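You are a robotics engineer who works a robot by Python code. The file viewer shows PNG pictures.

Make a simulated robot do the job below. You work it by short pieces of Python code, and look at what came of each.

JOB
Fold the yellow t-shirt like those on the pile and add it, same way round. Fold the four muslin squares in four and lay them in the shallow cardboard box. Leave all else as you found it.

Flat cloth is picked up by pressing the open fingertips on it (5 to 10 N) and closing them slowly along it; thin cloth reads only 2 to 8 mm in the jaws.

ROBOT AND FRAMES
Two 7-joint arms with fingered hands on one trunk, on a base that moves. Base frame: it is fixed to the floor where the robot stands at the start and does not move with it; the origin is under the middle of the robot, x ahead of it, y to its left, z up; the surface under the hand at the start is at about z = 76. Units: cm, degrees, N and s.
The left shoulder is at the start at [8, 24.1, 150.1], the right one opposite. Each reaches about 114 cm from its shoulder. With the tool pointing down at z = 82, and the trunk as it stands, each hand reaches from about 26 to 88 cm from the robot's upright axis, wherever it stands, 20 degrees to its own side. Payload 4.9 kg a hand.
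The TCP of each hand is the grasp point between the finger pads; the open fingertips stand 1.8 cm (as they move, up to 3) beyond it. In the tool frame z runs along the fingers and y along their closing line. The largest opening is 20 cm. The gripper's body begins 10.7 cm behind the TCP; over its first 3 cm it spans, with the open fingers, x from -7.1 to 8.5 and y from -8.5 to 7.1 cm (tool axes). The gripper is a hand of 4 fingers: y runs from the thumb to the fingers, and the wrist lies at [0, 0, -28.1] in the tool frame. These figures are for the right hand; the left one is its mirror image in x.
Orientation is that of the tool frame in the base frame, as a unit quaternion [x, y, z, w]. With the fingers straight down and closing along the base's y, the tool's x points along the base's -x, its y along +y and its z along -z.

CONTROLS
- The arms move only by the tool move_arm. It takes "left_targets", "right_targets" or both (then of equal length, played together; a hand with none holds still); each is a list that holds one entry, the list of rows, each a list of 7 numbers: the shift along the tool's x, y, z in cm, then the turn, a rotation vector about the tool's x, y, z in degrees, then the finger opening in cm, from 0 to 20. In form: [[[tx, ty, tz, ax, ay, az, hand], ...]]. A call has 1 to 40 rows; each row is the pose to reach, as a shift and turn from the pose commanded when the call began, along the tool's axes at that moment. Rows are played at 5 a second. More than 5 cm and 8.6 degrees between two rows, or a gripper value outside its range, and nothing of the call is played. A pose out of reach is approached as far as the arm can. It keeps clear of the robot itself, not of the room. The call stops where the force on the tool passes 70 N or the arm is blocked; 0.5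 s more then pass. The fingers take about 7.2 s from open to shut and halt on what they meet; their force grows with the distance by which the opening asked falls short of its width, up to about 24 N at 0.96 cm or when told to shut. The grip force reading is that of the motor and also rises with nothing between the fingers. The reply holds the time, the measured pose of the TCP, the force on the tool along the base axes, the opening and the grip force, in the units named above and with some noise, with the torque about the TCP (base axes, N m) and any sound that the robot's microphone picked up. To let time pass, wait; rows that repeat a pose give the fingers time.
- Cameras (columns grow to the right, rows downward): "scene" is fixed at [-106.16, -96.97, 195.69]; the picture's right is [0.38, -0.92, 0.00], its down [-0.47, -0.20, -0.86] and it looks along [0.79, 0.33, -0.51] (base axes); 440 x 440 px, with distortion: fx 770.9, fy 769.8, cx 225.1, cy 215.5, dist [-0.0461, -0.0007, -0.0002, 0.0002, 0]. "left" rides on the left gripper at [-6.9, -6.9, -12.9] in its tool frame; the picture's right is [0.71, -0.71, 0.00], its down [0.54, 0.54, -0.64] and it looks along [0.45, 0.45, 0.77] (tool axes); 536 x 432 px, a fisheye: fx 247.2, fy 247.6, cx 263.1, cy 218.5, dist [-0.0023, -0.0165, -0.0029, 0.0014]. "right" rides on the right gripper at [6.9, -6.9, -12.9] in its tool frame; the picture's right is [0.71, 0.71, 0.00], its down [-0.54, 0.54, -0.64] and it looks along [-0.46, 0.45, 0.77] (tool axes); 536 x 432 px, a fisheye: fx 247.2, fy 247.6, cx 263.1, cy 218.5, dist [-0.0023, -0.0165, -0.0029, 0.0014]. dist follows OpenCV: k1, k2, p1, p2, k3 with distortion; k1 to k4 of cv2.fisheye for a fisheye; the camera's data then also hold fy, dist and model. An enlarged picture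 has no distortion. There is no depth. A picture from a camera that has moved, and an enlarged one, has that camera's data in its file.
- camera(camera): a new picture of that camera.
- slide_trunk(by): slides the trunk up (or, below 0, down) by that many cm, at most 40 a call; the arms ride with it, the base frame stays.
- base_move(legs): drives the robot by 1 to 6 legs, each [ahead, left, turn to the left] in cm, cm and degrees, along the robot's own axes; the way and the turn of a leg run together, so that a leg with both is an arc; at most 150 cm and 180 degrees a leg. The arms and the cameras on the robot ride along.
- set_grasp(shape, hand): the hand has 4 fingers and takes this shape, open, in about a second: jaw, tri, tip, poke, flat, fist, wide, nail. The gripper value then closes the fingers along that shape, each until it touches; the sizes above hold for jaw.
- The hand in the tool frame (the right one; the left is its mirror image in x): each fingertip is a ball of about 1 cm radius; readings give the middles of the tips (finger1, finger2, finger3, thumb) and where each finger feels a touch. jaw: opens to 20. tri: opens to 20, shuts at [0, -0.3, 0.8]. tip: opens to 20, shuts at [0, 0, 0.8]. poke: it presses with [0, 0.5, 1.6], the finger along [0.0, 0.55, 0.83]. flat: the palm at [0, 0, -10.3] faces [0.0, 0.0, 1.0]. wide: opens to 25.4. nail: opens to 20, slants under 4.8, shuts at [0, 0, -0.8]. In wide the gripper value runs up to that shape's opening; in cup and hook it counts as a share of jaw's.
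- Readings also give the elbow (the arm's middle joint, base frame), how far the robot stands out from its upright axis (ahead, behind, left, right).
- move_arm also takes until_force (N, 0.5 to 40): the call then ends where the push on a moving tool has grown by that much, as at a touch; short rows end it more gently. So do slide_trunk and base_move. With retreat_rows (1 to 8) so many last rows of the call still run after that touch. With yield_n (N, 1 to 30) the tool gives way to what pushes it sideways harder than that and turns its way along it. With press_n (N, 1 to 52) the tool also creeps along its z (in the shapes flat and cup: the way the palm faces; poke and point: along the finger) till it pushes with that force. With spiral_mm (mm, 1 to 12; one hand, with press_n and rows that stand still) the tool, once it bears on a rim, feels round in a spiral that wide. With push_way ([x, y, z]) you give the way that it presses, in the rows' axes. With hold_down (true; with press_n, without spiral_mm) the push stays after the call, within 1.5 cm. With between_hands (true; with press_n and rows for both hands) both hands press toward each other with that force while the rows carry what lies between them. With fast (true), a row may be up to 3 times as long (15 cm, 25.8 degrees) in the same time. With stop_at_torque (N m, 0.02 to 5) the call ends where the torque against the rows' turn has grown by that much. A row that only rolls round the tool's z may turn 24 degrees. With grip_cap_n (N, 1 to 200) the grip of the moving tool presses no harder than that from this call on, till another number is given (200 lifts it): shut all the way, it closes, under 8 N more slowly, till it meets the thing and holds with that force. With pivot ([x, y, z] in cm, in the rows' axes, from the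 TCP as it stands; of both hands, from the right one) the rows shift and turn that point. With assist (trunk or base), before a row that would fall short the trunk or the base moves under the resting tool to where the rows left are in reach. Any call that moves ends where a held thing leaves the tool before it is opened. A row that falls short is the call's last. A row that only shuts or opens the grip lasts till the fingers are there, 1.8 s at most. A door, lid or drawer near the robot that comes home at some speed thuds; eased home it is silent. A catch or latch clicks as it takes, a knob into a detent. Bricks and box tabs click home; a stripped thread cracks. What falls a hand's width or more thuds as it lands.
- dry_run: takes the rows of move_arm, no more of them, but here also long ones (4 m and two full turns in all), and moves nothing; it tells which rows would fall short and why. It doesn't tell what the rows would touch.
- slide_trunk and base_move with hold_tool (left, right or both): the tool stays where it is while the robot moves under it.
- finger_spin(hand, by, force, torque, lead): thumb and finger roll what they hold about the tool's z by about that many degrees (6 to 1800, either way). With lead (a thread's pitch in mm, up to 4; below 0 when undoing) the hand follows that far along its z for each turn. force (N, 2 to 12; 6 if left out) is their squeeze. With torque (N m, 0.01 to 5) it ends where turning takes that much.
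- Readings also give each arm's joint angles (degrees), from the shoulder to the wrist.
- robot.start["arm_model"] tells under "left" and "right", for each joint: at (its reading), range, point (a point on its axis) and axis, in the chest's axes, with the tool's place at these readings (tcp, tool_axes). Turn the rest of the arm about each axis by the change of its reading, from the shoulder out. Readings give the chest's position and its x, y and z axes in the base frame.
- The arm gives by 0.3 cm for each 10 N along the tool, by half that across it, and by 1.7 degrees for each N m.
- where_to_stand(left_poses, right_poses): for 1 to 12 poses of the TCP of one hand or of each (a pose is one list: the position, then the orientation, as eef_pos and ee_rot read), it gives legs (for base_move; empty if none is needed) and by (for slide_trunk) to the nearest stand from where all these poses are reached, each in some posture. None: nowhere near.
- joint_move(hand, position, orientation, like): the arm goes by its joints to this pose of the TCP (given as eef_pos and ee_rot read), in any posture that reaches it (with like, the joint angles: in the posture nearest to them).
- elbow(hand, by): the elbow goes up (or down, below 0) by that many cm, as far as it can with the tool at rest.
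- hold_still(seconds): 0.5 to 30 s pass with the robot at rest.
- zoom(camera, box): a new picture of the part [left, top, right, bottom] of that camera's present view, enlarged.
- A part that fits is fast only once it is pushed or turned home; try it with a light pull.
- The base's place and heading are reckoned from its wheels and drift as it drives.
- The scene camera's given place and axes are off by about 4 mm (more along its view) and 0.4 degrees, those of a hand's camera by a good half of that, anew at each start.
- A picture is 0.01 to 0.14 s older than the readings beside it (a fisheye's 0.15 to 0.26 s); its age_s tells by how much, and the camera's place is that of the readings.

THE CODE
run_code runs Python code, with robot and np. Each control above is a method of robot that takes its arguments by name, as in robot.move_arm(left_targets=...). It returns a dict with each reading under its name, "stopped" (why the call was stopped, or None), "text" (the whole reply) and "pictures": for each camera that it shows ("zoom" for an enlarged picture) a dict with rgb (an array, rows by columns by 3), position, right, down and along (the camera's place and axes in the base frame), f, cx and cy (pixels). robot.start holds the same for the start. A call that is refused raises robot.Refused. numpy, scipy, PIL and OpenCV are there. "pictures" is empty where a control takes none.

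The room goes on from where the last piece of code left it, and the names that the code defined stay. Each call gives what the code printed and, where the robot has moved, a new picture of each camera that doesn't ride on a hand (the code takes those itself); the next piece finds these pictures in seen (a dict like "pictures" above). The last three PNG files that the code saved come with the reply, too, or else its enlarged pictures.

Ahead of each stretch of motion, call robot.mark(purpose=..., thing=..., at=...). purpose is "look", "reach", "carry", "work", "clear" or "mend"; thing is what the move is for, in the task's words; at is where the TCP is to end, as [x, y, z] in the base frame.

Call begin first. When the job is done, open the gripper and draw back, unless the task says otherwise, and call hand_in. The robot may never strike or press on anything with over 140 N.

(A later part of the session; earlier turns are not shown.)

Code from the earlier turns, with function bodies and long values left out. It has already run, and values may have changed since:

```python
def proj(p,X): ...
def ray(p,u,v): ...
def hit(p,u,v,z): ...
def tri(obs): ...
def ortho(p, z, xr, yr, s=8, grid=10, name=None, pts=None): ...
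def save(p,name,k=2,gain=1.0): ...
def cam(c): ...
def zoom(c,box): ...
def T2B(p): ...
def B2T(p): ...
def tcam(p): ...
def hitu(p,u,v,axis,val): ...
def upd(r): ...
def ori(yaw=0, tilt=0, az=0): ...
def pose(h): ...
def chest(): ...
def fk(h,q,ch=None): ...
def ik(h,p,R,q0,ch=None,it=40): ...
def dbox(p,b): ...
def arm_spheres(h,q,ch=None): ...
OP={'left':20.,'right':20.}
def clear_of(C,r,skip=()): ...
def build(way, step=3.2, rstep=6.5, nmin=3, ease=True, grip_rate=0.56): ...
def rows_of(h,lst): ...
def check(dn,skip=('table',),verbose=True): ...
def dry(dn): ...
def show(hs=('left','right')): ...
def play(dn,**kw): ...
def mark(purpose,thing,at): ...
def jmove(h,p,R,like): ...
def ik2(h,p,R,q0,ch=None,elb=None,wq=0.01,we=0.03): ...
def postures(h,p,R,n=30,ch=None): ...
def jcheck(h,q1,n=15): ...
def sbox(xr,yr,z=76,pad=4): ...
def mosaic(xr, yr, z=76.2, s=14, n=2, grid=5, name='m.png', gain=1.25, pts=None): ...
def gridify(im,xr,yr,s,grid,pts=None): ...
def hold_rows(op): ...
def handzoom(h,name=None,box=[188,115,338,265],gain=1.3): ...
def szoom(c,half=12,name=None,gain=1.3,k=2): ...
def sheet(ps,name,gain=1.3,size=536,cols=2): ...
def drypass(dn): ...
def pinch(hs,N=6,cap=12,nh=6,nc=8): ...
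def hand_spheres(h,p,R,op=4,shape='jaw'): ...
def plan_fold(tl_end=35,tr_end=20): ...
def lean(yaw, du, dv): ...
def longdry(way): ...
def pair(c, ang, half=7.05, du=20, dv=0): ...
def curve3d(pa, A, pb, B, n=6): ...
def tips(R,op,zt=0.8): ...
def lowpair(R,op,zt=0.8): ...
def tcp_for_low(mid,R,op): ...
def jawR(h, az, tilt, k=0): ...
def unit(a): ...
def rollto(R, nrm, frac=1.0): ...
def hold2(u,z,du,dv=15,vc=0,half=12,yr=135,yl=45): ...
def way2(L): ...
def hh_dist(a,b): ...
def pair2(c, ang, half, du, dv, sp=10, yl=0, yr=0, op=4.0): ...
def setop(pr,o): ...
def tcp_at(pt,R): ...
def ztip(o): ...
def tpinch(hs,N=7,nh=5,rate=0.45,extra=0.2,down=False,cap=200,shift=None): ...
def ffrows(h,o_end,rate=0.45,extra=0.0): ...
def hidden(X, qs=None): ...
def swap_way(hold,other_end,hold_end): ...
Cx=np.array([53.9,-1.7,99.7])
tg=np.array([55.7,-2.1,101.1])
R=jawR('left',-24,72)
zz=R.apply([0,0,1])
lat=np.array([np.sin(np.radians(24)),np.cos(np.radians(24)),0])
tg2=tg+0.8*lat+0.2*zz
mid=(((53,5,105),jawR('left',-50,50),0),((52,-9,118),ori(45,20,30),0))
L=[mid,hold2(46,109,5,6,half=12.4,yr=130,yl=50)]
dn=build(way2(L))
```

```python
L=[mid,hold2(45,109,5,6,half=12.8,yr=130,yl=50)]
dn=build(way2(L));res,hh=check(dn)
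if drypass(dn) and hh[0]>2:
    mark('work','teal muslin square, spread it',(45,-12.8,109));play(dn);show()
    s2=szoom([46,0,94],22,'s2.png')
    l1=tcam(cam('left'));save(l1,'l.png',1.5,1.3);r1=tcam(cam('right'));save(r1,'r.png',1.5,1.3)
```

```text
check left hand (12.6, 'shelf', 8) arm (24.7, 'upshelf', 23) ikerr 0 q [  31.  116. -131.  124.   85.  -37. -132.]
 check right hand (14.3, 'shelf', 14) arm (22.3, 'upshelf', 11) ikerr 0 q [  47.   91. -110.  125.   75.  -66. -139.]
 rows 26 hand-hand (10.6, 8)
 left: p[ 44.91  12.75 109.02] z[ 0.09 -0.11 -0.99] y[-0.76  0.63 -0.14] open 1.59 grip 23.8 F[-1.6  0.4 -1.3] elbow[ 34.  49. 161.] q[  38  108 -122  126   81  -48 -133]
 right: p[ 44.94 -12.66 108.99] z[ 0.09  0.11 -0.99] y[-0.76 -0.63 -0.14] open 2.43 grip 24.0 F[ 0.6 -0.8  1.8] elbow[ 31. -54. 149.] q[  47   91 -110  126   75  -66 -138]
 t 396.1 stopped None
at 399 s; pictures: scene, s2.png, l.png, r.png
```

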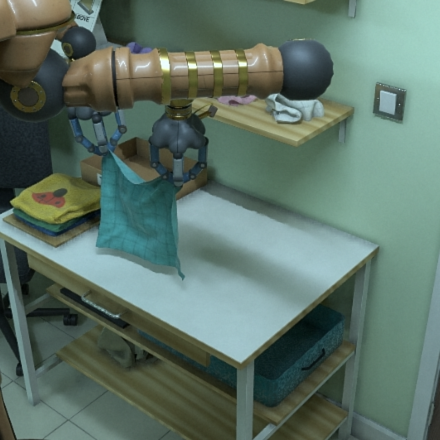

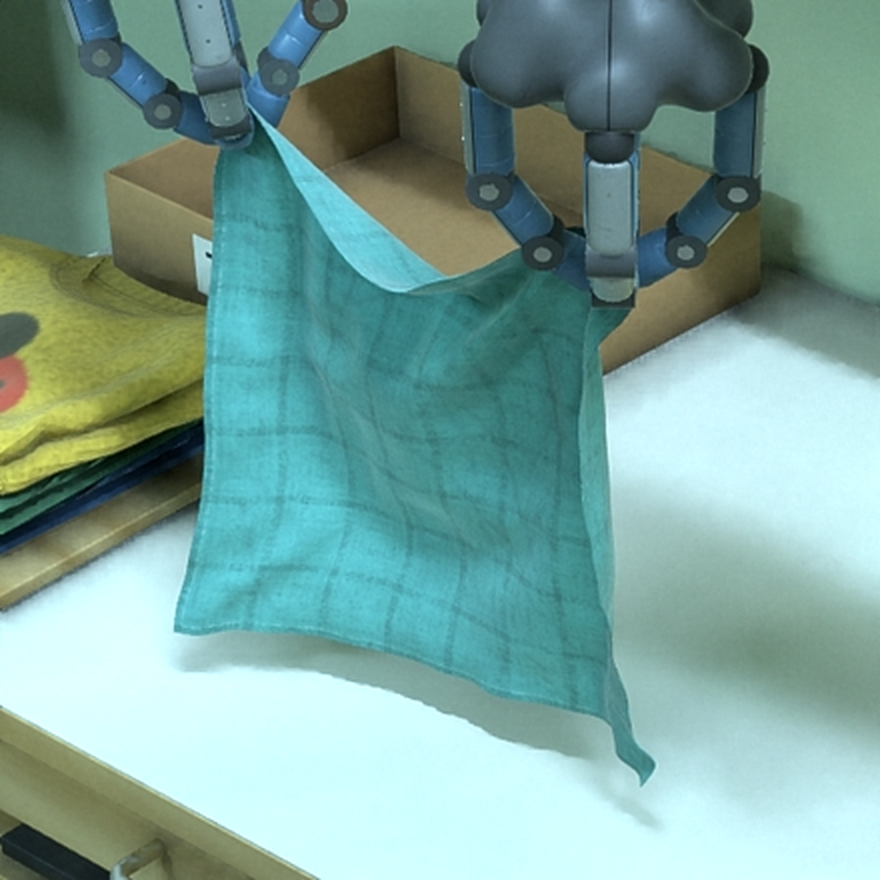

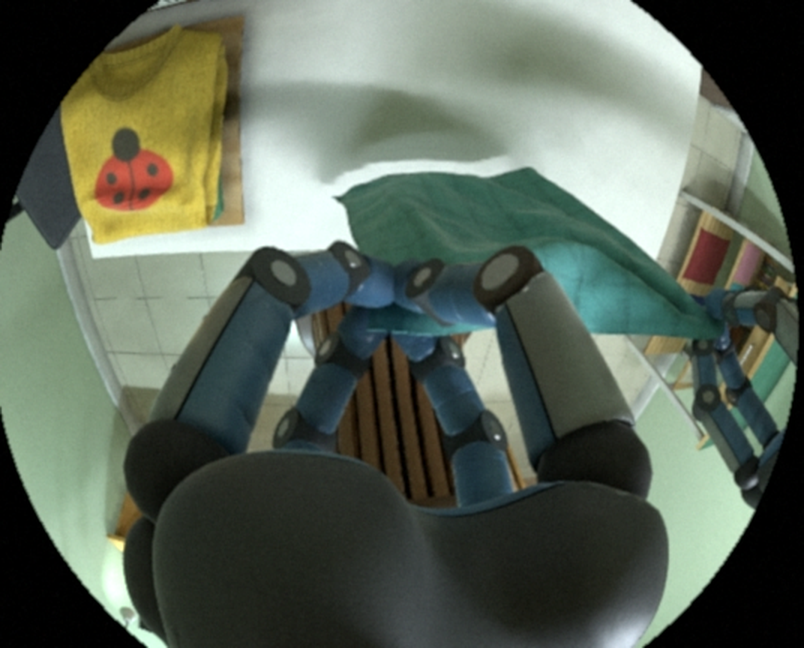

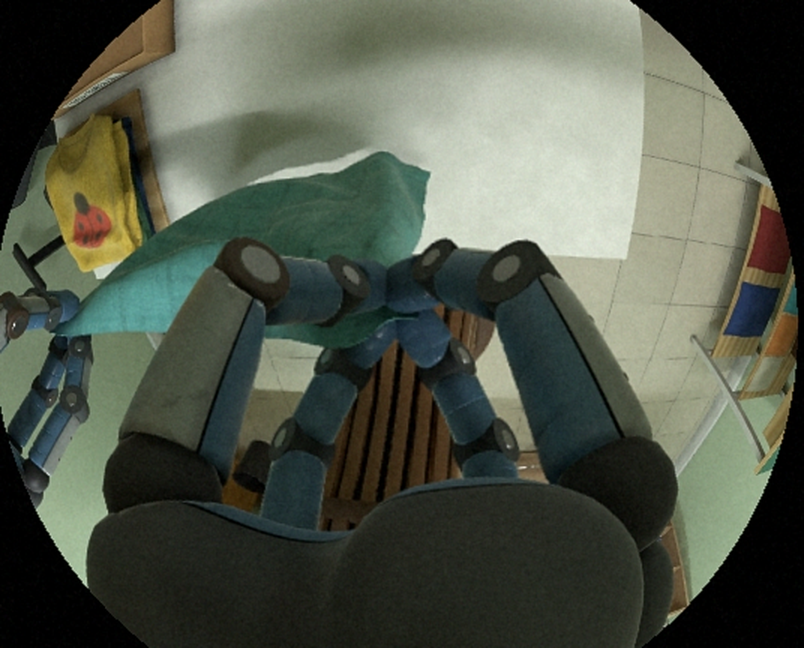

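```python
print(tri([(s2,175/2,632/2),(l1,335/1.5,197/1.5)]),tri([(s2,643/2,786/2),(r1,431/1.5,172/1.5)]))
H=13.55
L=[hold2(45.5,106.5,4,6,half=H,vc=0,yr=130,yl=50),hold2(48.5,103,5,6,half=H,vc=0,yr=130,yl=50),hold2(56,97.5,16,8,half=H,vc=0,yr=132,yl=48),hold2(64.5,90.5,38,10,half=H,vc=0,yr=135,yl=45)]
dn=build(way2(L),step=2.6);res,hh=check(dn)
if drypass(dn) and min(res[h][0][0] for h in res)>2:
    mark('work','teal muslin square, lay its lower half',(64.5,-H,90.5));play(dn);show()
    s2=szoom([55,0,82],22,'s2.png')
```

```text
(array([41.36, 16.29, 78.32]), [0.23, 0.23]) (array([ 44.95, -13.45,  79.59]), [0.11, 0.11])
 check left hand (5.1, 'shelf', 8) arm (17.9, 'shelf', 10) ikerr 0 q [  38.   77. -129.   99.   17.  -44. -118.]
 check right hand (5.1, 'shelf', 8) arm (17.9, 'shelf', 10) ikerr 0 q [  46.   68. -121.   99.   18.  -47. -135.]
 rows 13 hand-hand (16.0, 0)
 left: p[64.43 13.68 90.5 ] z[ 0.61 -0.16 -0.78] y[-0.52  0.66 -0.55] open 1.56 grip 24.1 F[-1.7  2.6  1. ] elbow[ 33.  49. 137.] q[  39   76 -128   99   17  -45 -119]
 right: p[ 64.59 -13.64  90.59] z[ 0.61  0.16 -0.77] y[-0.51 -0.66 -0.55] open 2.37 grip 24.0 F[ 1.  -0.9  2.9] elbow[ 29. -50. 131.] q[  46   68 -121  100   18  -48 -135]
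 t 402.6 stopped None
at 403 s; pictures: scene, s2.png
```

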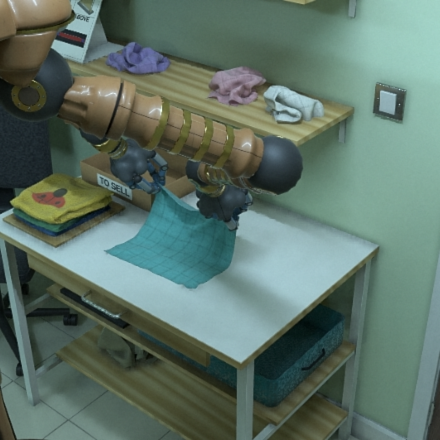

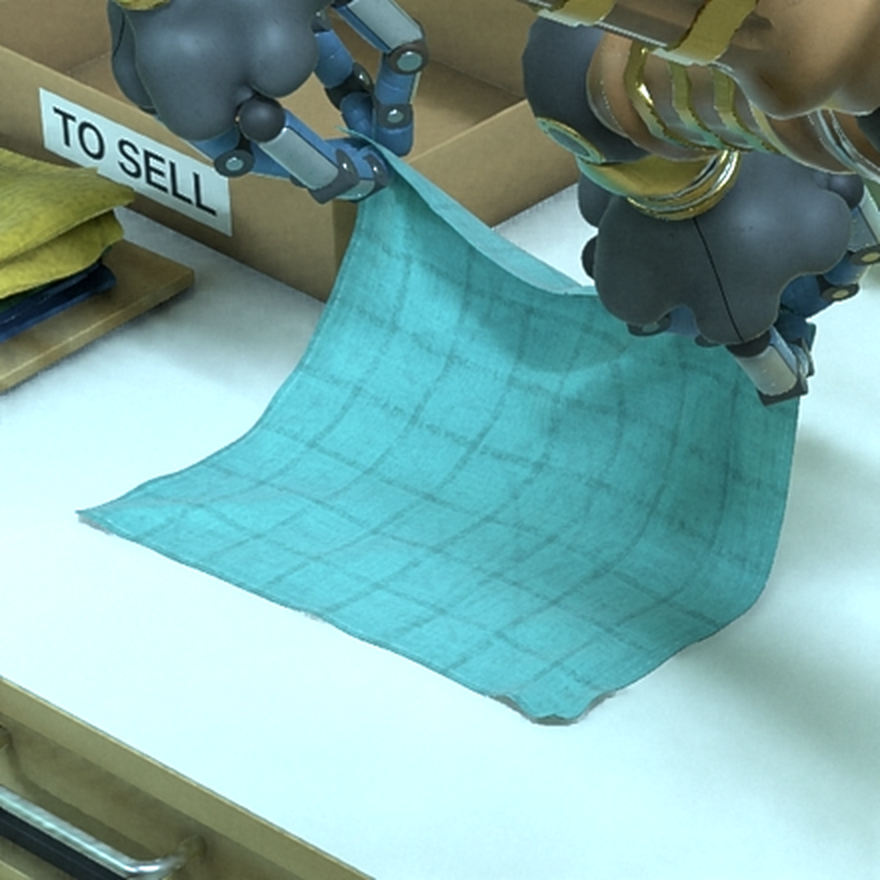

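```python
for a_ in [(78,512),(200,570),(320,615),(450,678),(540,718),(575,718),(610,692),(750,610),(240,440)]: print(a_,hit(s2,a_[0]/2,a_[1]/2,76.3).round(1))
l1=tcam(cam('left'));save(l1,'l.png',1.5,1.3);r1=tcam(cam('right'));save(r1,'r.png',1.5,1.3)
s3=szoom([47,-13,77],6,'s3.png')
```

```text
(78, 512) [44.9 16.4 76.3]
(200, 570) [45.   7.7 76.3]
(320, 615) [45.9  0.3 76.3]
(450, 678) [46.  -8.3 76.3]
(540, 718) [ 46.3 -13.9  76.3]
(575, 718) [ 47.3 -15.2  76.3]
(610, 692) [ 50.  -15.1  76.3]
(750, 610) [ 59.6 -16.1  76.3]
(240, 440) [55.  14.7 76.3]
at 403 s; pictures: l.png, r.png, s3.png
```

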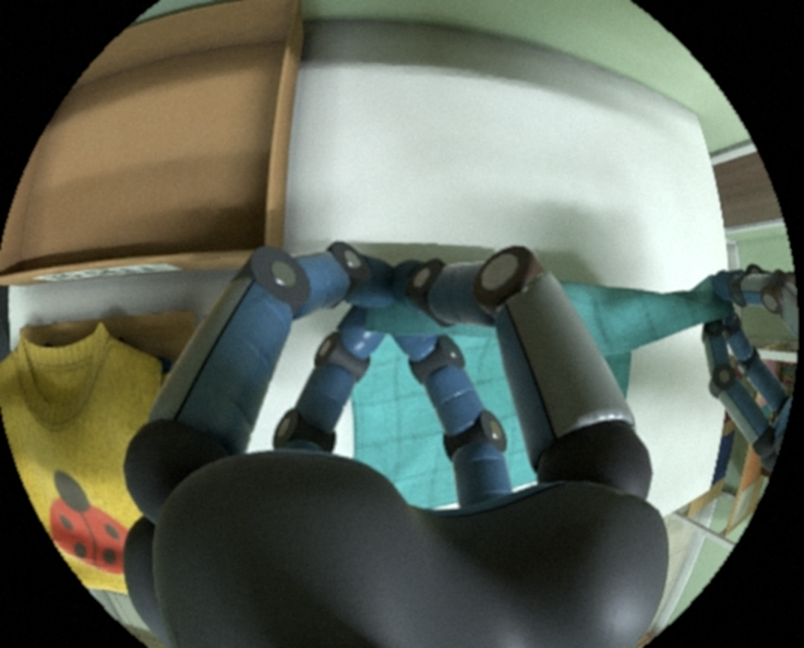

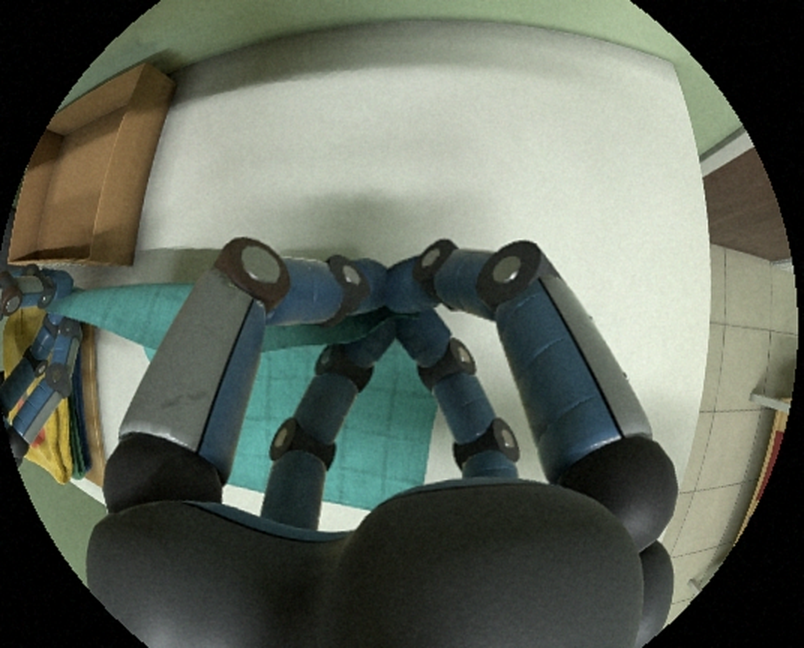

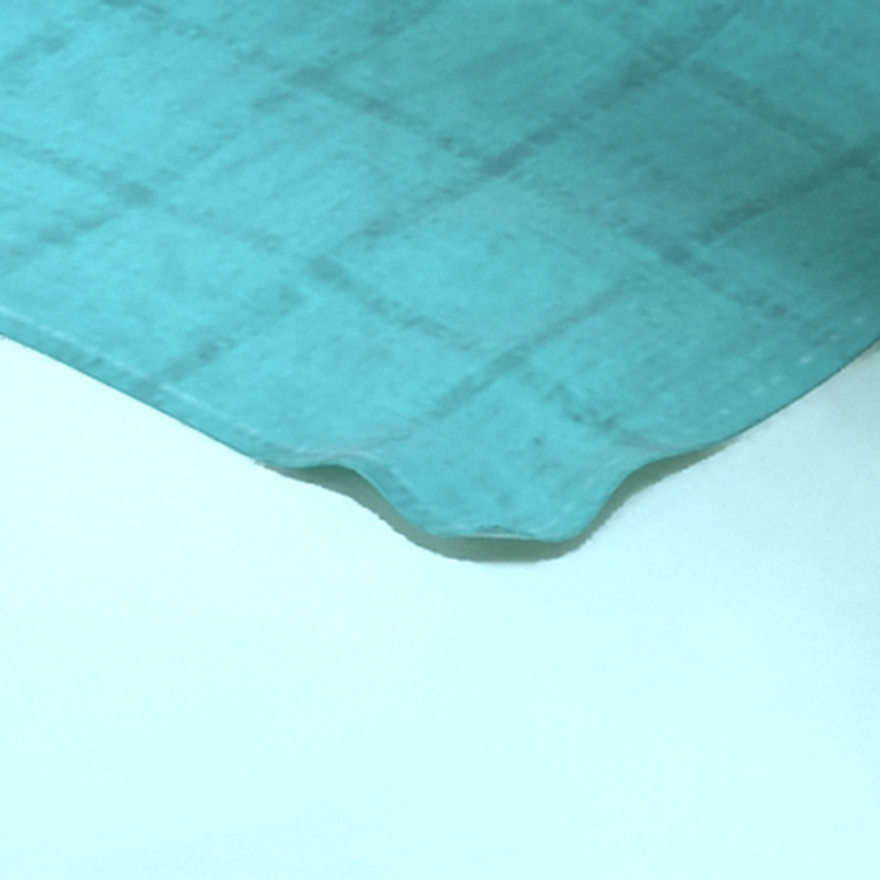

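```python
def skew(pr,dl,dr): return ((np.array(pr[0][0])+[dl,0,0],*pr[0][1:]),(np.array(pr[1][0])+[dr,0,0],*pr[1][1:]))
H=14.0;ue=50.0;vc=0.1
L=[hold2(61,88.8,44,10,half=13.9,vc=vc),skew(hold2(55,84.5,48,10,half=H,vc=vc),-0.3,0.3),skew(hold2(ue,79.8,50,10,half=H,vc=vc),-0.55,0.55)]
dn=build(way2(L),step=2.2);res,hh=check(dn)
if drypass(dn) and min(res[h][0][0] for h in res)>2:
    mark('work','teal muslin square, first fold',(ue,vc-H,79.8));play(dn);show()
    l1=tcam(cam('left'));save(l1,'l.png',1.5,1.3);r1=tcam(cam('right'));save(r1,'r.png',1.5,1.3)
```

```text
check left hand (7.6, 'shelf', 0) arm (16.3, 'pile', 9) ikerr 0 q [  53.   56. -142.  102.  -25.  -57. -107.]
 check right hand (7.5, 'shelf', 0) arm (17.8, 'table', 10) ikerr 0 q [  65.   48. -138.  101.  -25.  -50. -122.]
 rows 11 hand-hand (17.9, 0)
 left: p[49.57 14.13 79.79] z[ 0.76 -0.15 -0.63] y[-0.4   0.65 -0.65] open 1.59 grip 24.0 F[-1.3  2.8  0.4] elbow[ 21.  51. 122.] q[  53   56 -142  102  -25  -57 -107]
 right: p[ 50.51 -13.87  79.79] z[ 0.76  0.15 -0.63] y[-0.41 -0.65 -0.64] open 2.34 grip 23.9 F[ 1.4 -2.9  1.7] elbow[ 14. -51. 118.] q[  64   49 -138  101  -25  -51 -122]
 t 405.3 stopped None
at 405 s; pictures: scene, l.png, r.png
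```

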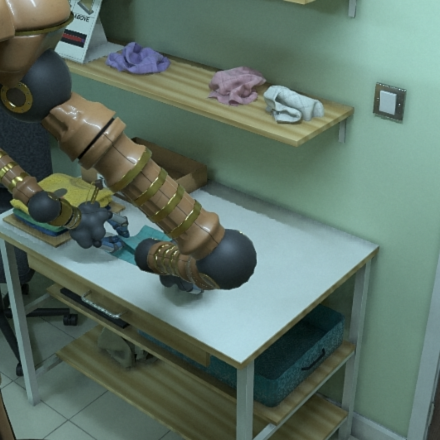

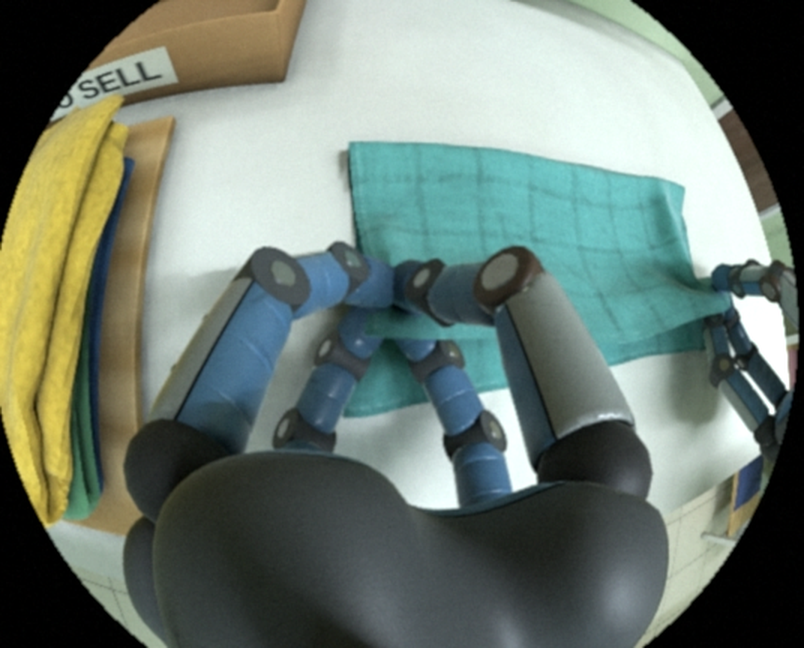

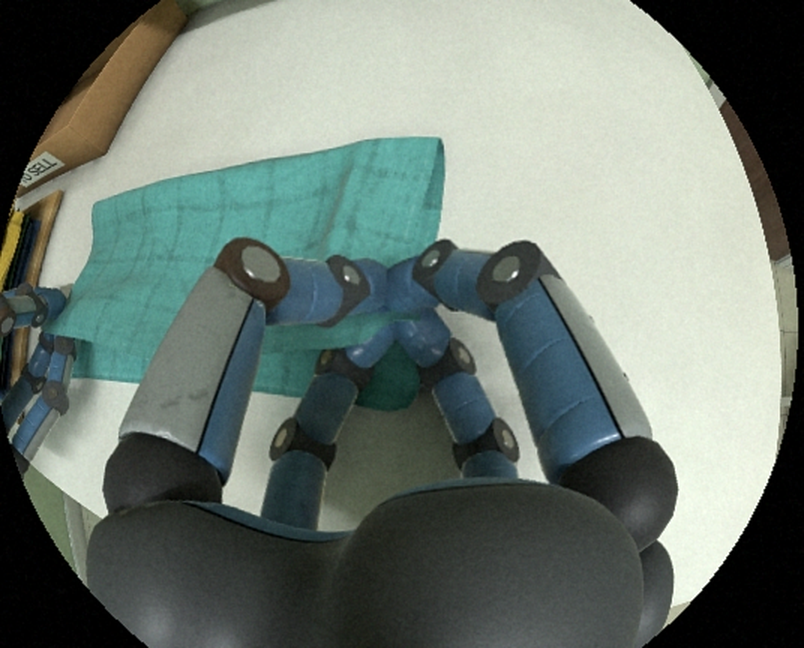

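```python
sw=szoom([82,-17,119],12,'sw.png',gain=1.1);sp_=szoom([82,2,119],12,'sp.png',gain=1.2);su=szoom([82,38,119],12,'su.png',gain=1.3)
```

```text
at 405 s; pictures: sw.png, sp.png, su.png
```

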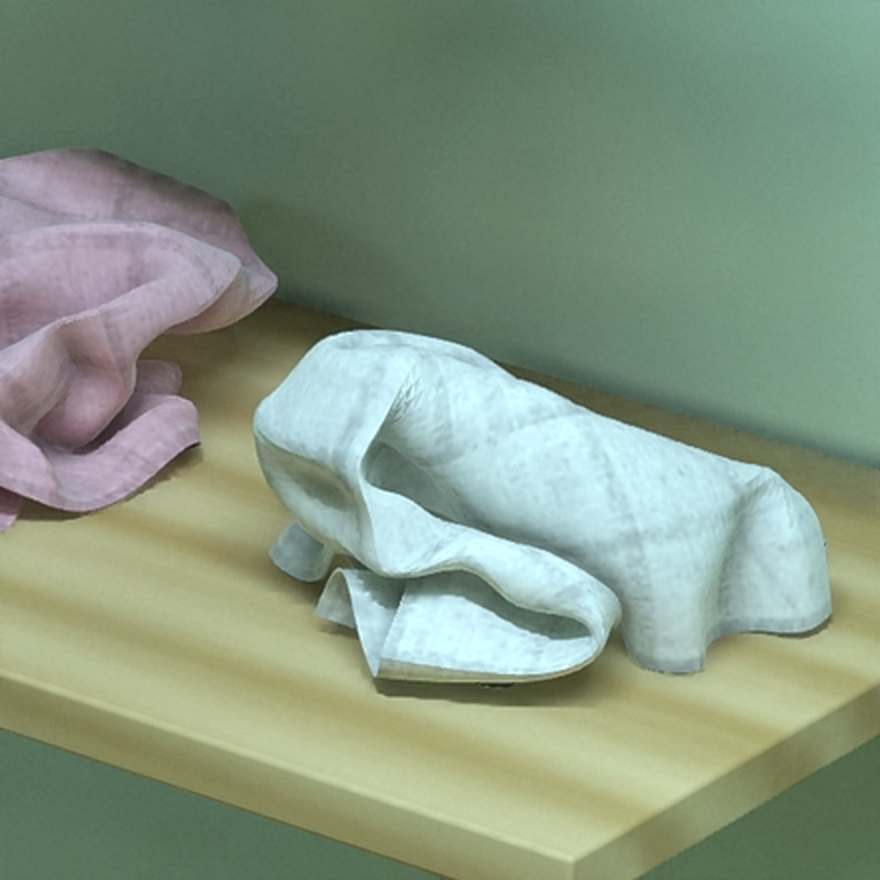

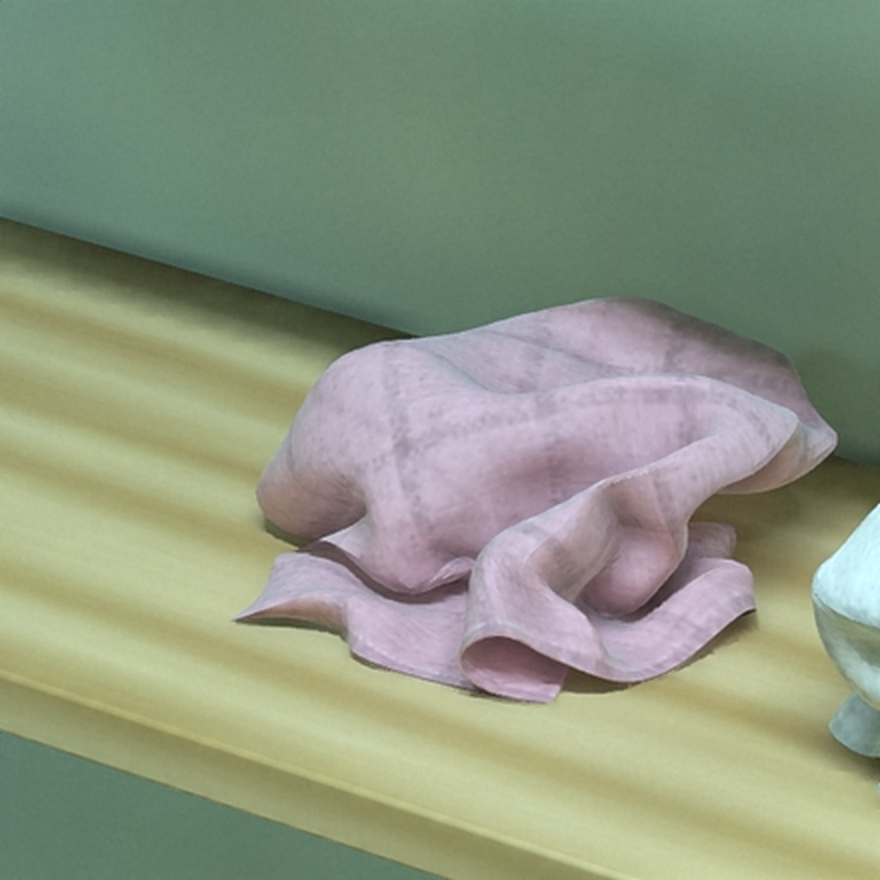

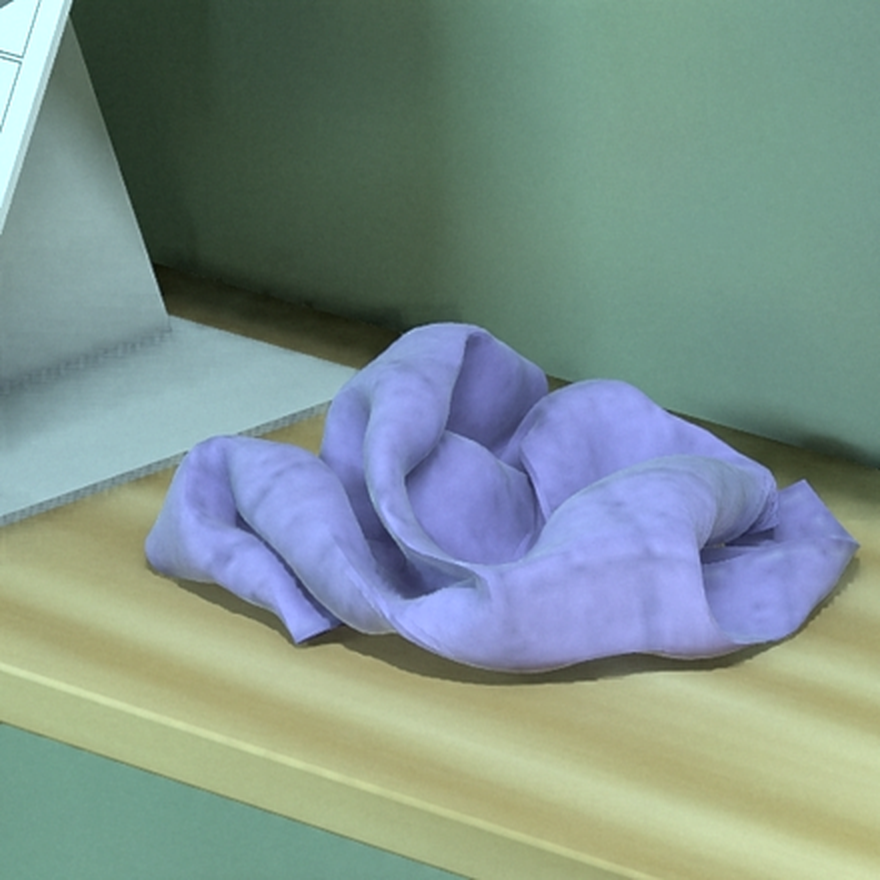

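```python
RLp=lean(45,22,0);o0=7.5
pm=tcp_for_low((53.2,0.15,77.5),RLp,o0)
pl,_=pose('left');pr,_=pose('right')
def rel(pr_,d,o): return tuple((np.array(p)+d,R,o) for p,R,_ in pr_)
base_=skew(hold2(ue,79.8,50,10,half=H,vc=vc),-0.55,0.55)
L=[rel(base_,[-0.3,0,0.4],4.2),rel(base_,[-4.2,0,1.4],4.5),
   (((46,12,87),lean(45,40,-8),5.5),((47,-15,90),lean(115,48,10),5)),
   (((51,4,88),lean(45,28,-3),7),((52,-19,108),lean(80,50,10),5)),
   ((pm+[-0.5,0,6],RLp,o0),((58,-20,124),jawR('right',12,52),5))]
dn=build(way2(L));res,hh=check(dn)
if drypass(dn) and hh[0]>1.5 and min(res[h][0][0] for h in res)>2:
    mark('clear','teal muslin square, let go of first fold',pm+[-0.5,0,6]);play(dn);show()
    mosaic((40,68),(-20,20),z=76.8,s=22,n=3,name='m.png')
    l1=tcam(cam('left'));save(l1,'l.png',1.5,1.3);r1=tcam(cam('right'));save(r1,'r.png',1.5,1.2)
```

```text
check left hand (8.4, 'pile', 0) arm (16.2, 'pile', 0) ikerr 0 q [  23.   64. -115.   92.   37.  -67. -135.]
 check right hand (11.0, 'shelf', 22) arm (17.8, 'table', 0) ikerr 0 q [ 68.  51. -85. 137.  28. -81. -94.]
 rows 26 hand-hand (13.4, 16)
 left: p[55.47  0.17 85.5 ] z[ 0.38  0.   -0.92] y[-0.66  0.71 -0.27] open 7.35 grip 0.2 F[-1.6  1.5  1.1] elbow[ 35.  37. 128.] q[  24   64 -116   94   36  -68 -134]
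 right: p[ 58.04 -20.1  123.85] z[ 0.77  0.17 -0.61] y[-0.57  0.6  -0.56] open 4.77 grip 0.1 F[ 0.7 -2.9  2.4] elbow[ 15. -55. 122.] q[ 68  51 -86 138  27 -82 -94]
 t 411.9 stopped None
at 412 s; pictures: scene, m.png, l.png, r.png
```

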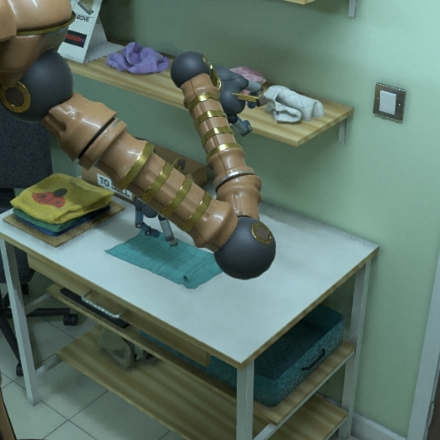

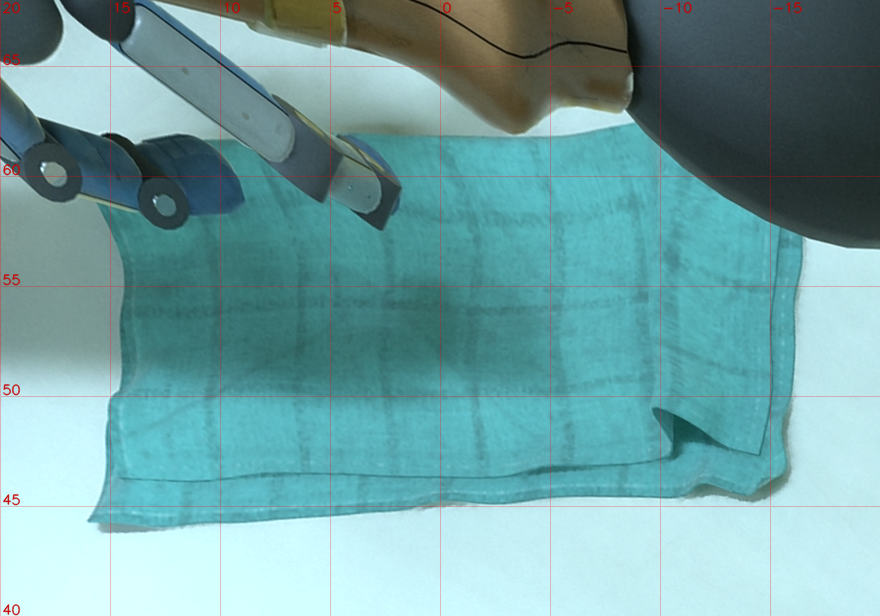

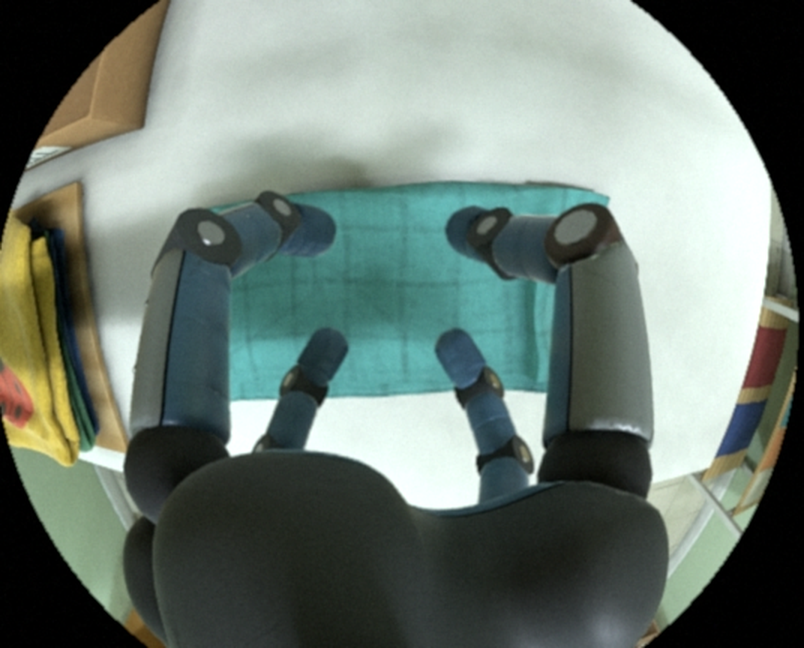

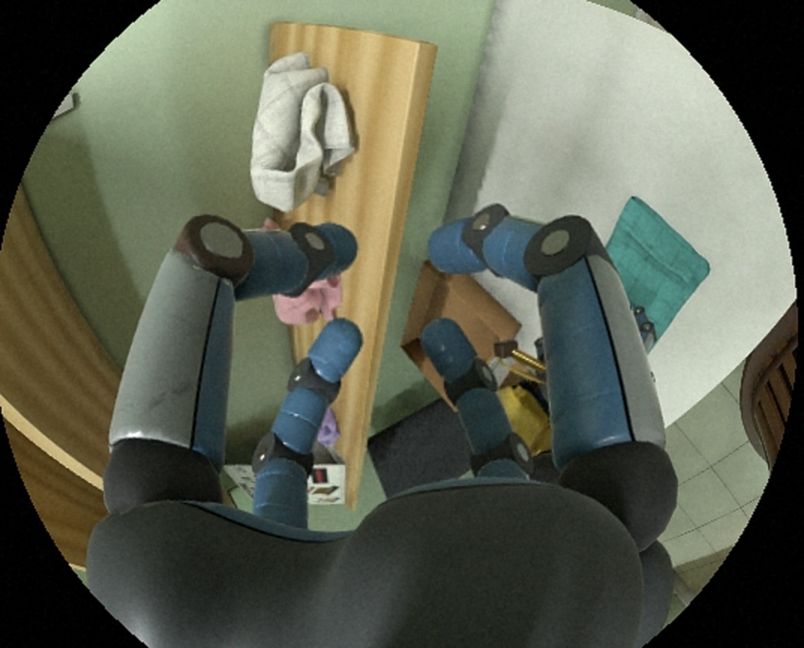

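```python
def press(h,N=9,n=5):
    p,R=pose(h);pw=[float(x) for x in R.inv().apply([0,0,-1])]
    r=upd(robot.move_arm(**{h+'_targets':[hold_rows([OP[h]]*n)]},press_n=N,push_way=pw));show([h])
    p,R=pose(h);print('  tips',(p+R.apply(np.array(r[h+'_fingertips']))).round(2).tolist());return r
pm=tcp_for_low((53.0,-0.4,77.55),RLp,o0)
dn=build({'left':[(pm,RLp,o0)]},step=2.6)
if drypass(dn):
    mark('reach','teal muslin square, middle of the strip',pm);play(dn)
    mark('work','teal muslin square, pinch the middle',pm);press('left',10)
    r=play({'left':ffrows('left',3.0,extra=0.2)});show(['left']);OP['left']=3.0
    p,R=pose('left');print((p+R.apply(np.array(r['left_fingertips']))).round(2).tolist())
    l1=tcam(cam('left'));save(l1,'l.png',1.5,1.3);s2=szoom([52,0,78],17,'s2.png')
```

```text
left: p[55.74 -0.42 79.03] z[ 0.37  0.   -0.93] y[-0.66  0.71 -0.26] open 7.5 grip 0.1 F[-1.7  2.4  6.3] elbow[ 34.  34. 125.] q[  21   59 -117   84   34  -62 -136]
 t 414.9 stopped None
  tips [[59.09, 2.96, 79.56], [53.02, 2.91, 77.12], [53.05, -3.76, 77.23], [59.11, -3.71, 79.49]]
 left: p[54.29 -0.41 78.03] z[ 0.37  0.   -0.93] y[-0.66  0.71 -0.26] open 3.42 grip 12.1 F[-1.8  2.1  6.6] elbow[ 33.  34. 125.] q[  21   58 -118   85   32  -62 -134]
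 t 417.4 stopped None
[[55.81, 1.01, 78.06], [53.27, 1.0, 77.21], [53.24, -1.86, 77.18], [56.0, -1.98, 78.07]]
at 418 s; pictures: scene, l.png, s2.png
```

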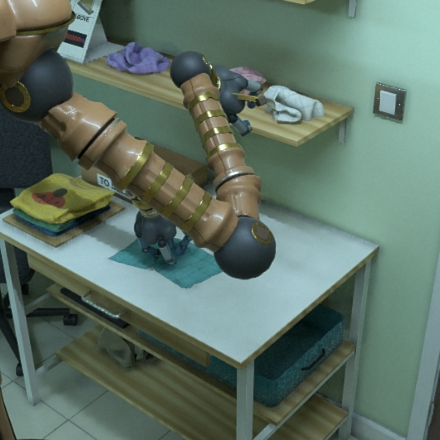

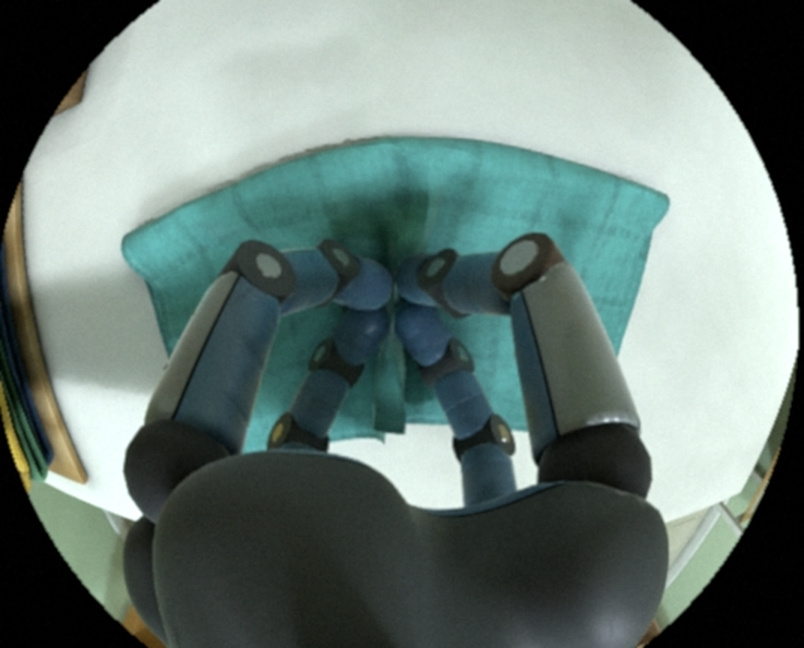

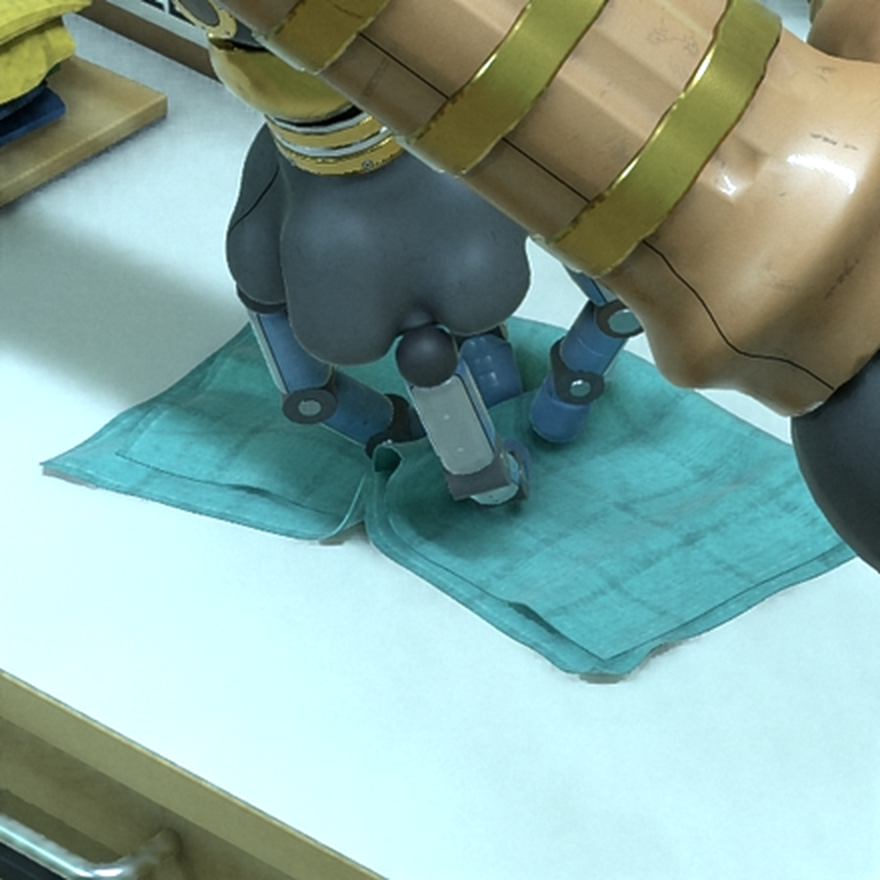

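```python
rows=ffrows('left',1.3,extra=0.15);rows+=[(rows[-1][0],rows[-1][1],0.)]*2
r=play({'left':rows});show(['left']);print(r['left_fingertips'])
p0,R0=pose('left')
if not r['stopped']:
    dn=build({'left':[(p0+[0,0,18],R0,0)]},step=2.8);mark('work','teal muslin square, second fold',p0+[0,0,18]);play(dn);show(['left'])
l1=tcam(cam('left'));save(l1,'l.png',1.5,1.3);s2=szoom([53,0,86],14,'s2.png');r1=tcam(cam('right'));save(r1,'r.png',1.5,1.2)
```

```text
left: p[53.77 -0.45 78.11] z[ 0.38 -0.   -0.93] y[-0.66  0.71 -0.27] open 0.0 grip 23.8 F[-2.6  1.8 12.6] elbow[ 33.  35. 124.] q[  22   58 -118   86   31  -62 -133]
 t 420.4 stopped None
[[-1.14, 0.1, 0.95], [-0.41, 1.15, 0.81], [0.85, -0.13, 0.84], [-0.03, -1.03, 1.12]]
 left: p[53.81 -0.48 95.61] z[ 0.37  0.   -0.93] y[-0.66  0.7  -0.26] open 0.0 grip 10.7 F[-0.8  0.4  0.2] elbow[ 37.  39. 133.] q[  26   70 -111  106   42  -76 -133]
 t 422.7 stopped None
at 424 s; pictures: scene, l.png, s2.png, r.png
```

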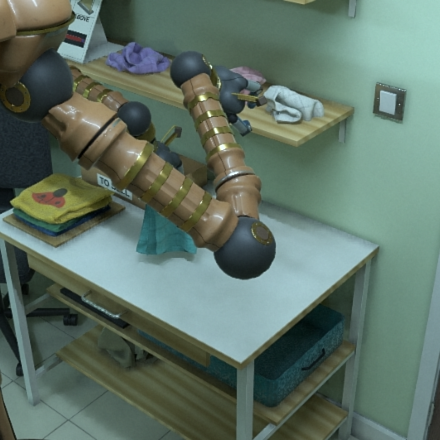

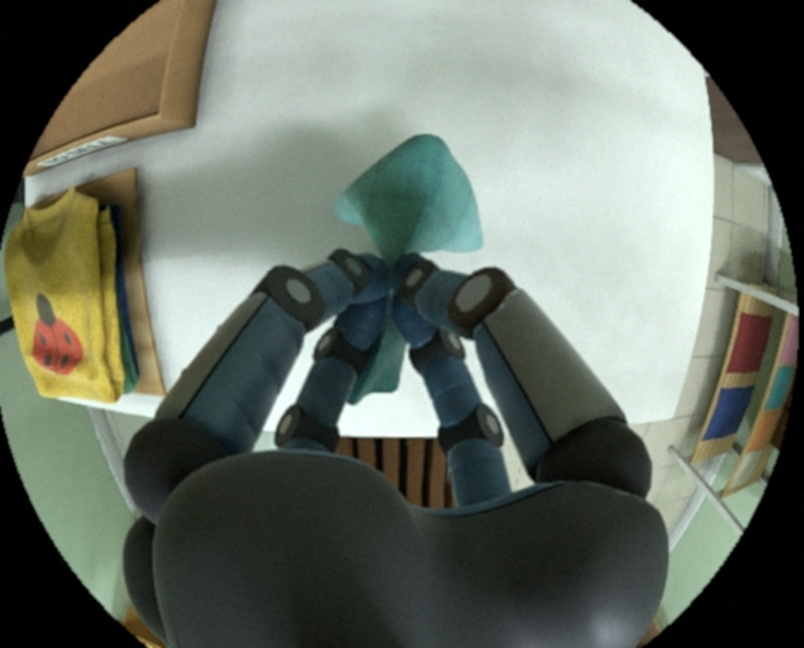

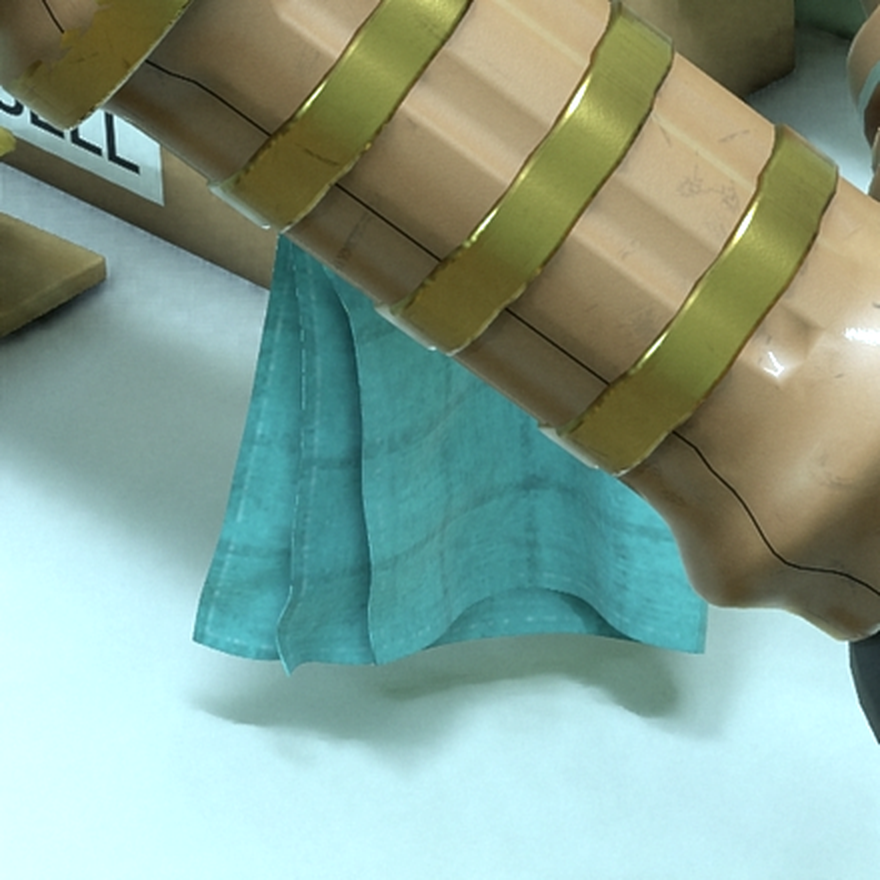

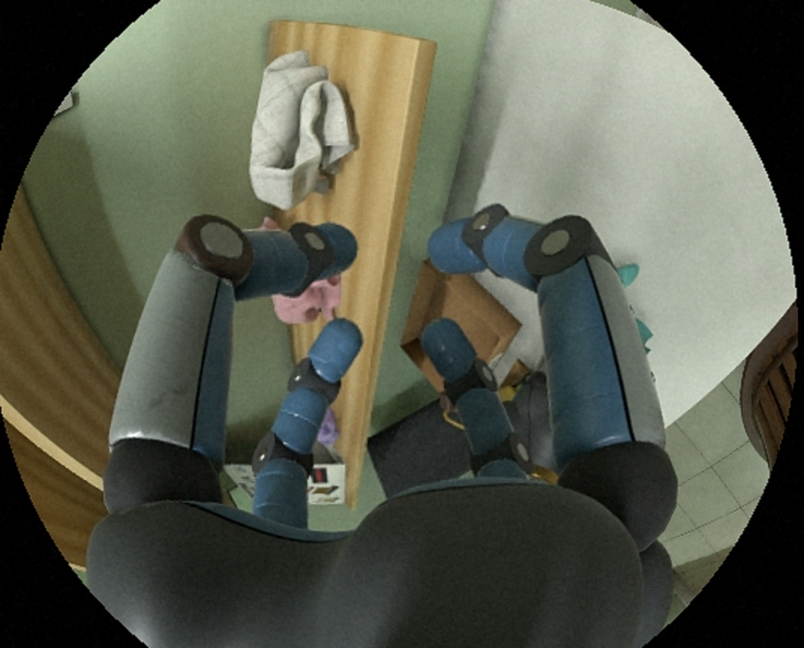

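```python
mark('look','teal muslin square and box',pose('right')[0])
r=upd(robot.elbow(hand='right',by=30));show()
s2=szoom([54,0,88],14,'s2.png')
zl=handzoom('left','zl.png',box=[183,70,383,290],gain=1.3)
```

```text
left: p[53.79 -0.39 95.62] z[ 0.37  0.   -0.93] y[-0.66  0.7  -0.26] open 0.0 grip 10.6 F[-0.9  0.4 -0.1] elbow[ 37.  39. 133.] q[  26   70 -111  106   42  -76 -133]
 right: p[ 57.98 -20.02 123.85] z[ 0.77  0.17 -0.61] y[-0.57  0.6  -0.56] open 4.77 grip 0.1 F[ 1.6 -2.   2.3] elbow[ 21. -62. 151.] q[  64   92 -106  138   26  -61  -52]
 t 426.9 stopped None
at 427 s; pictures: scene, s2.png, zl.png
```

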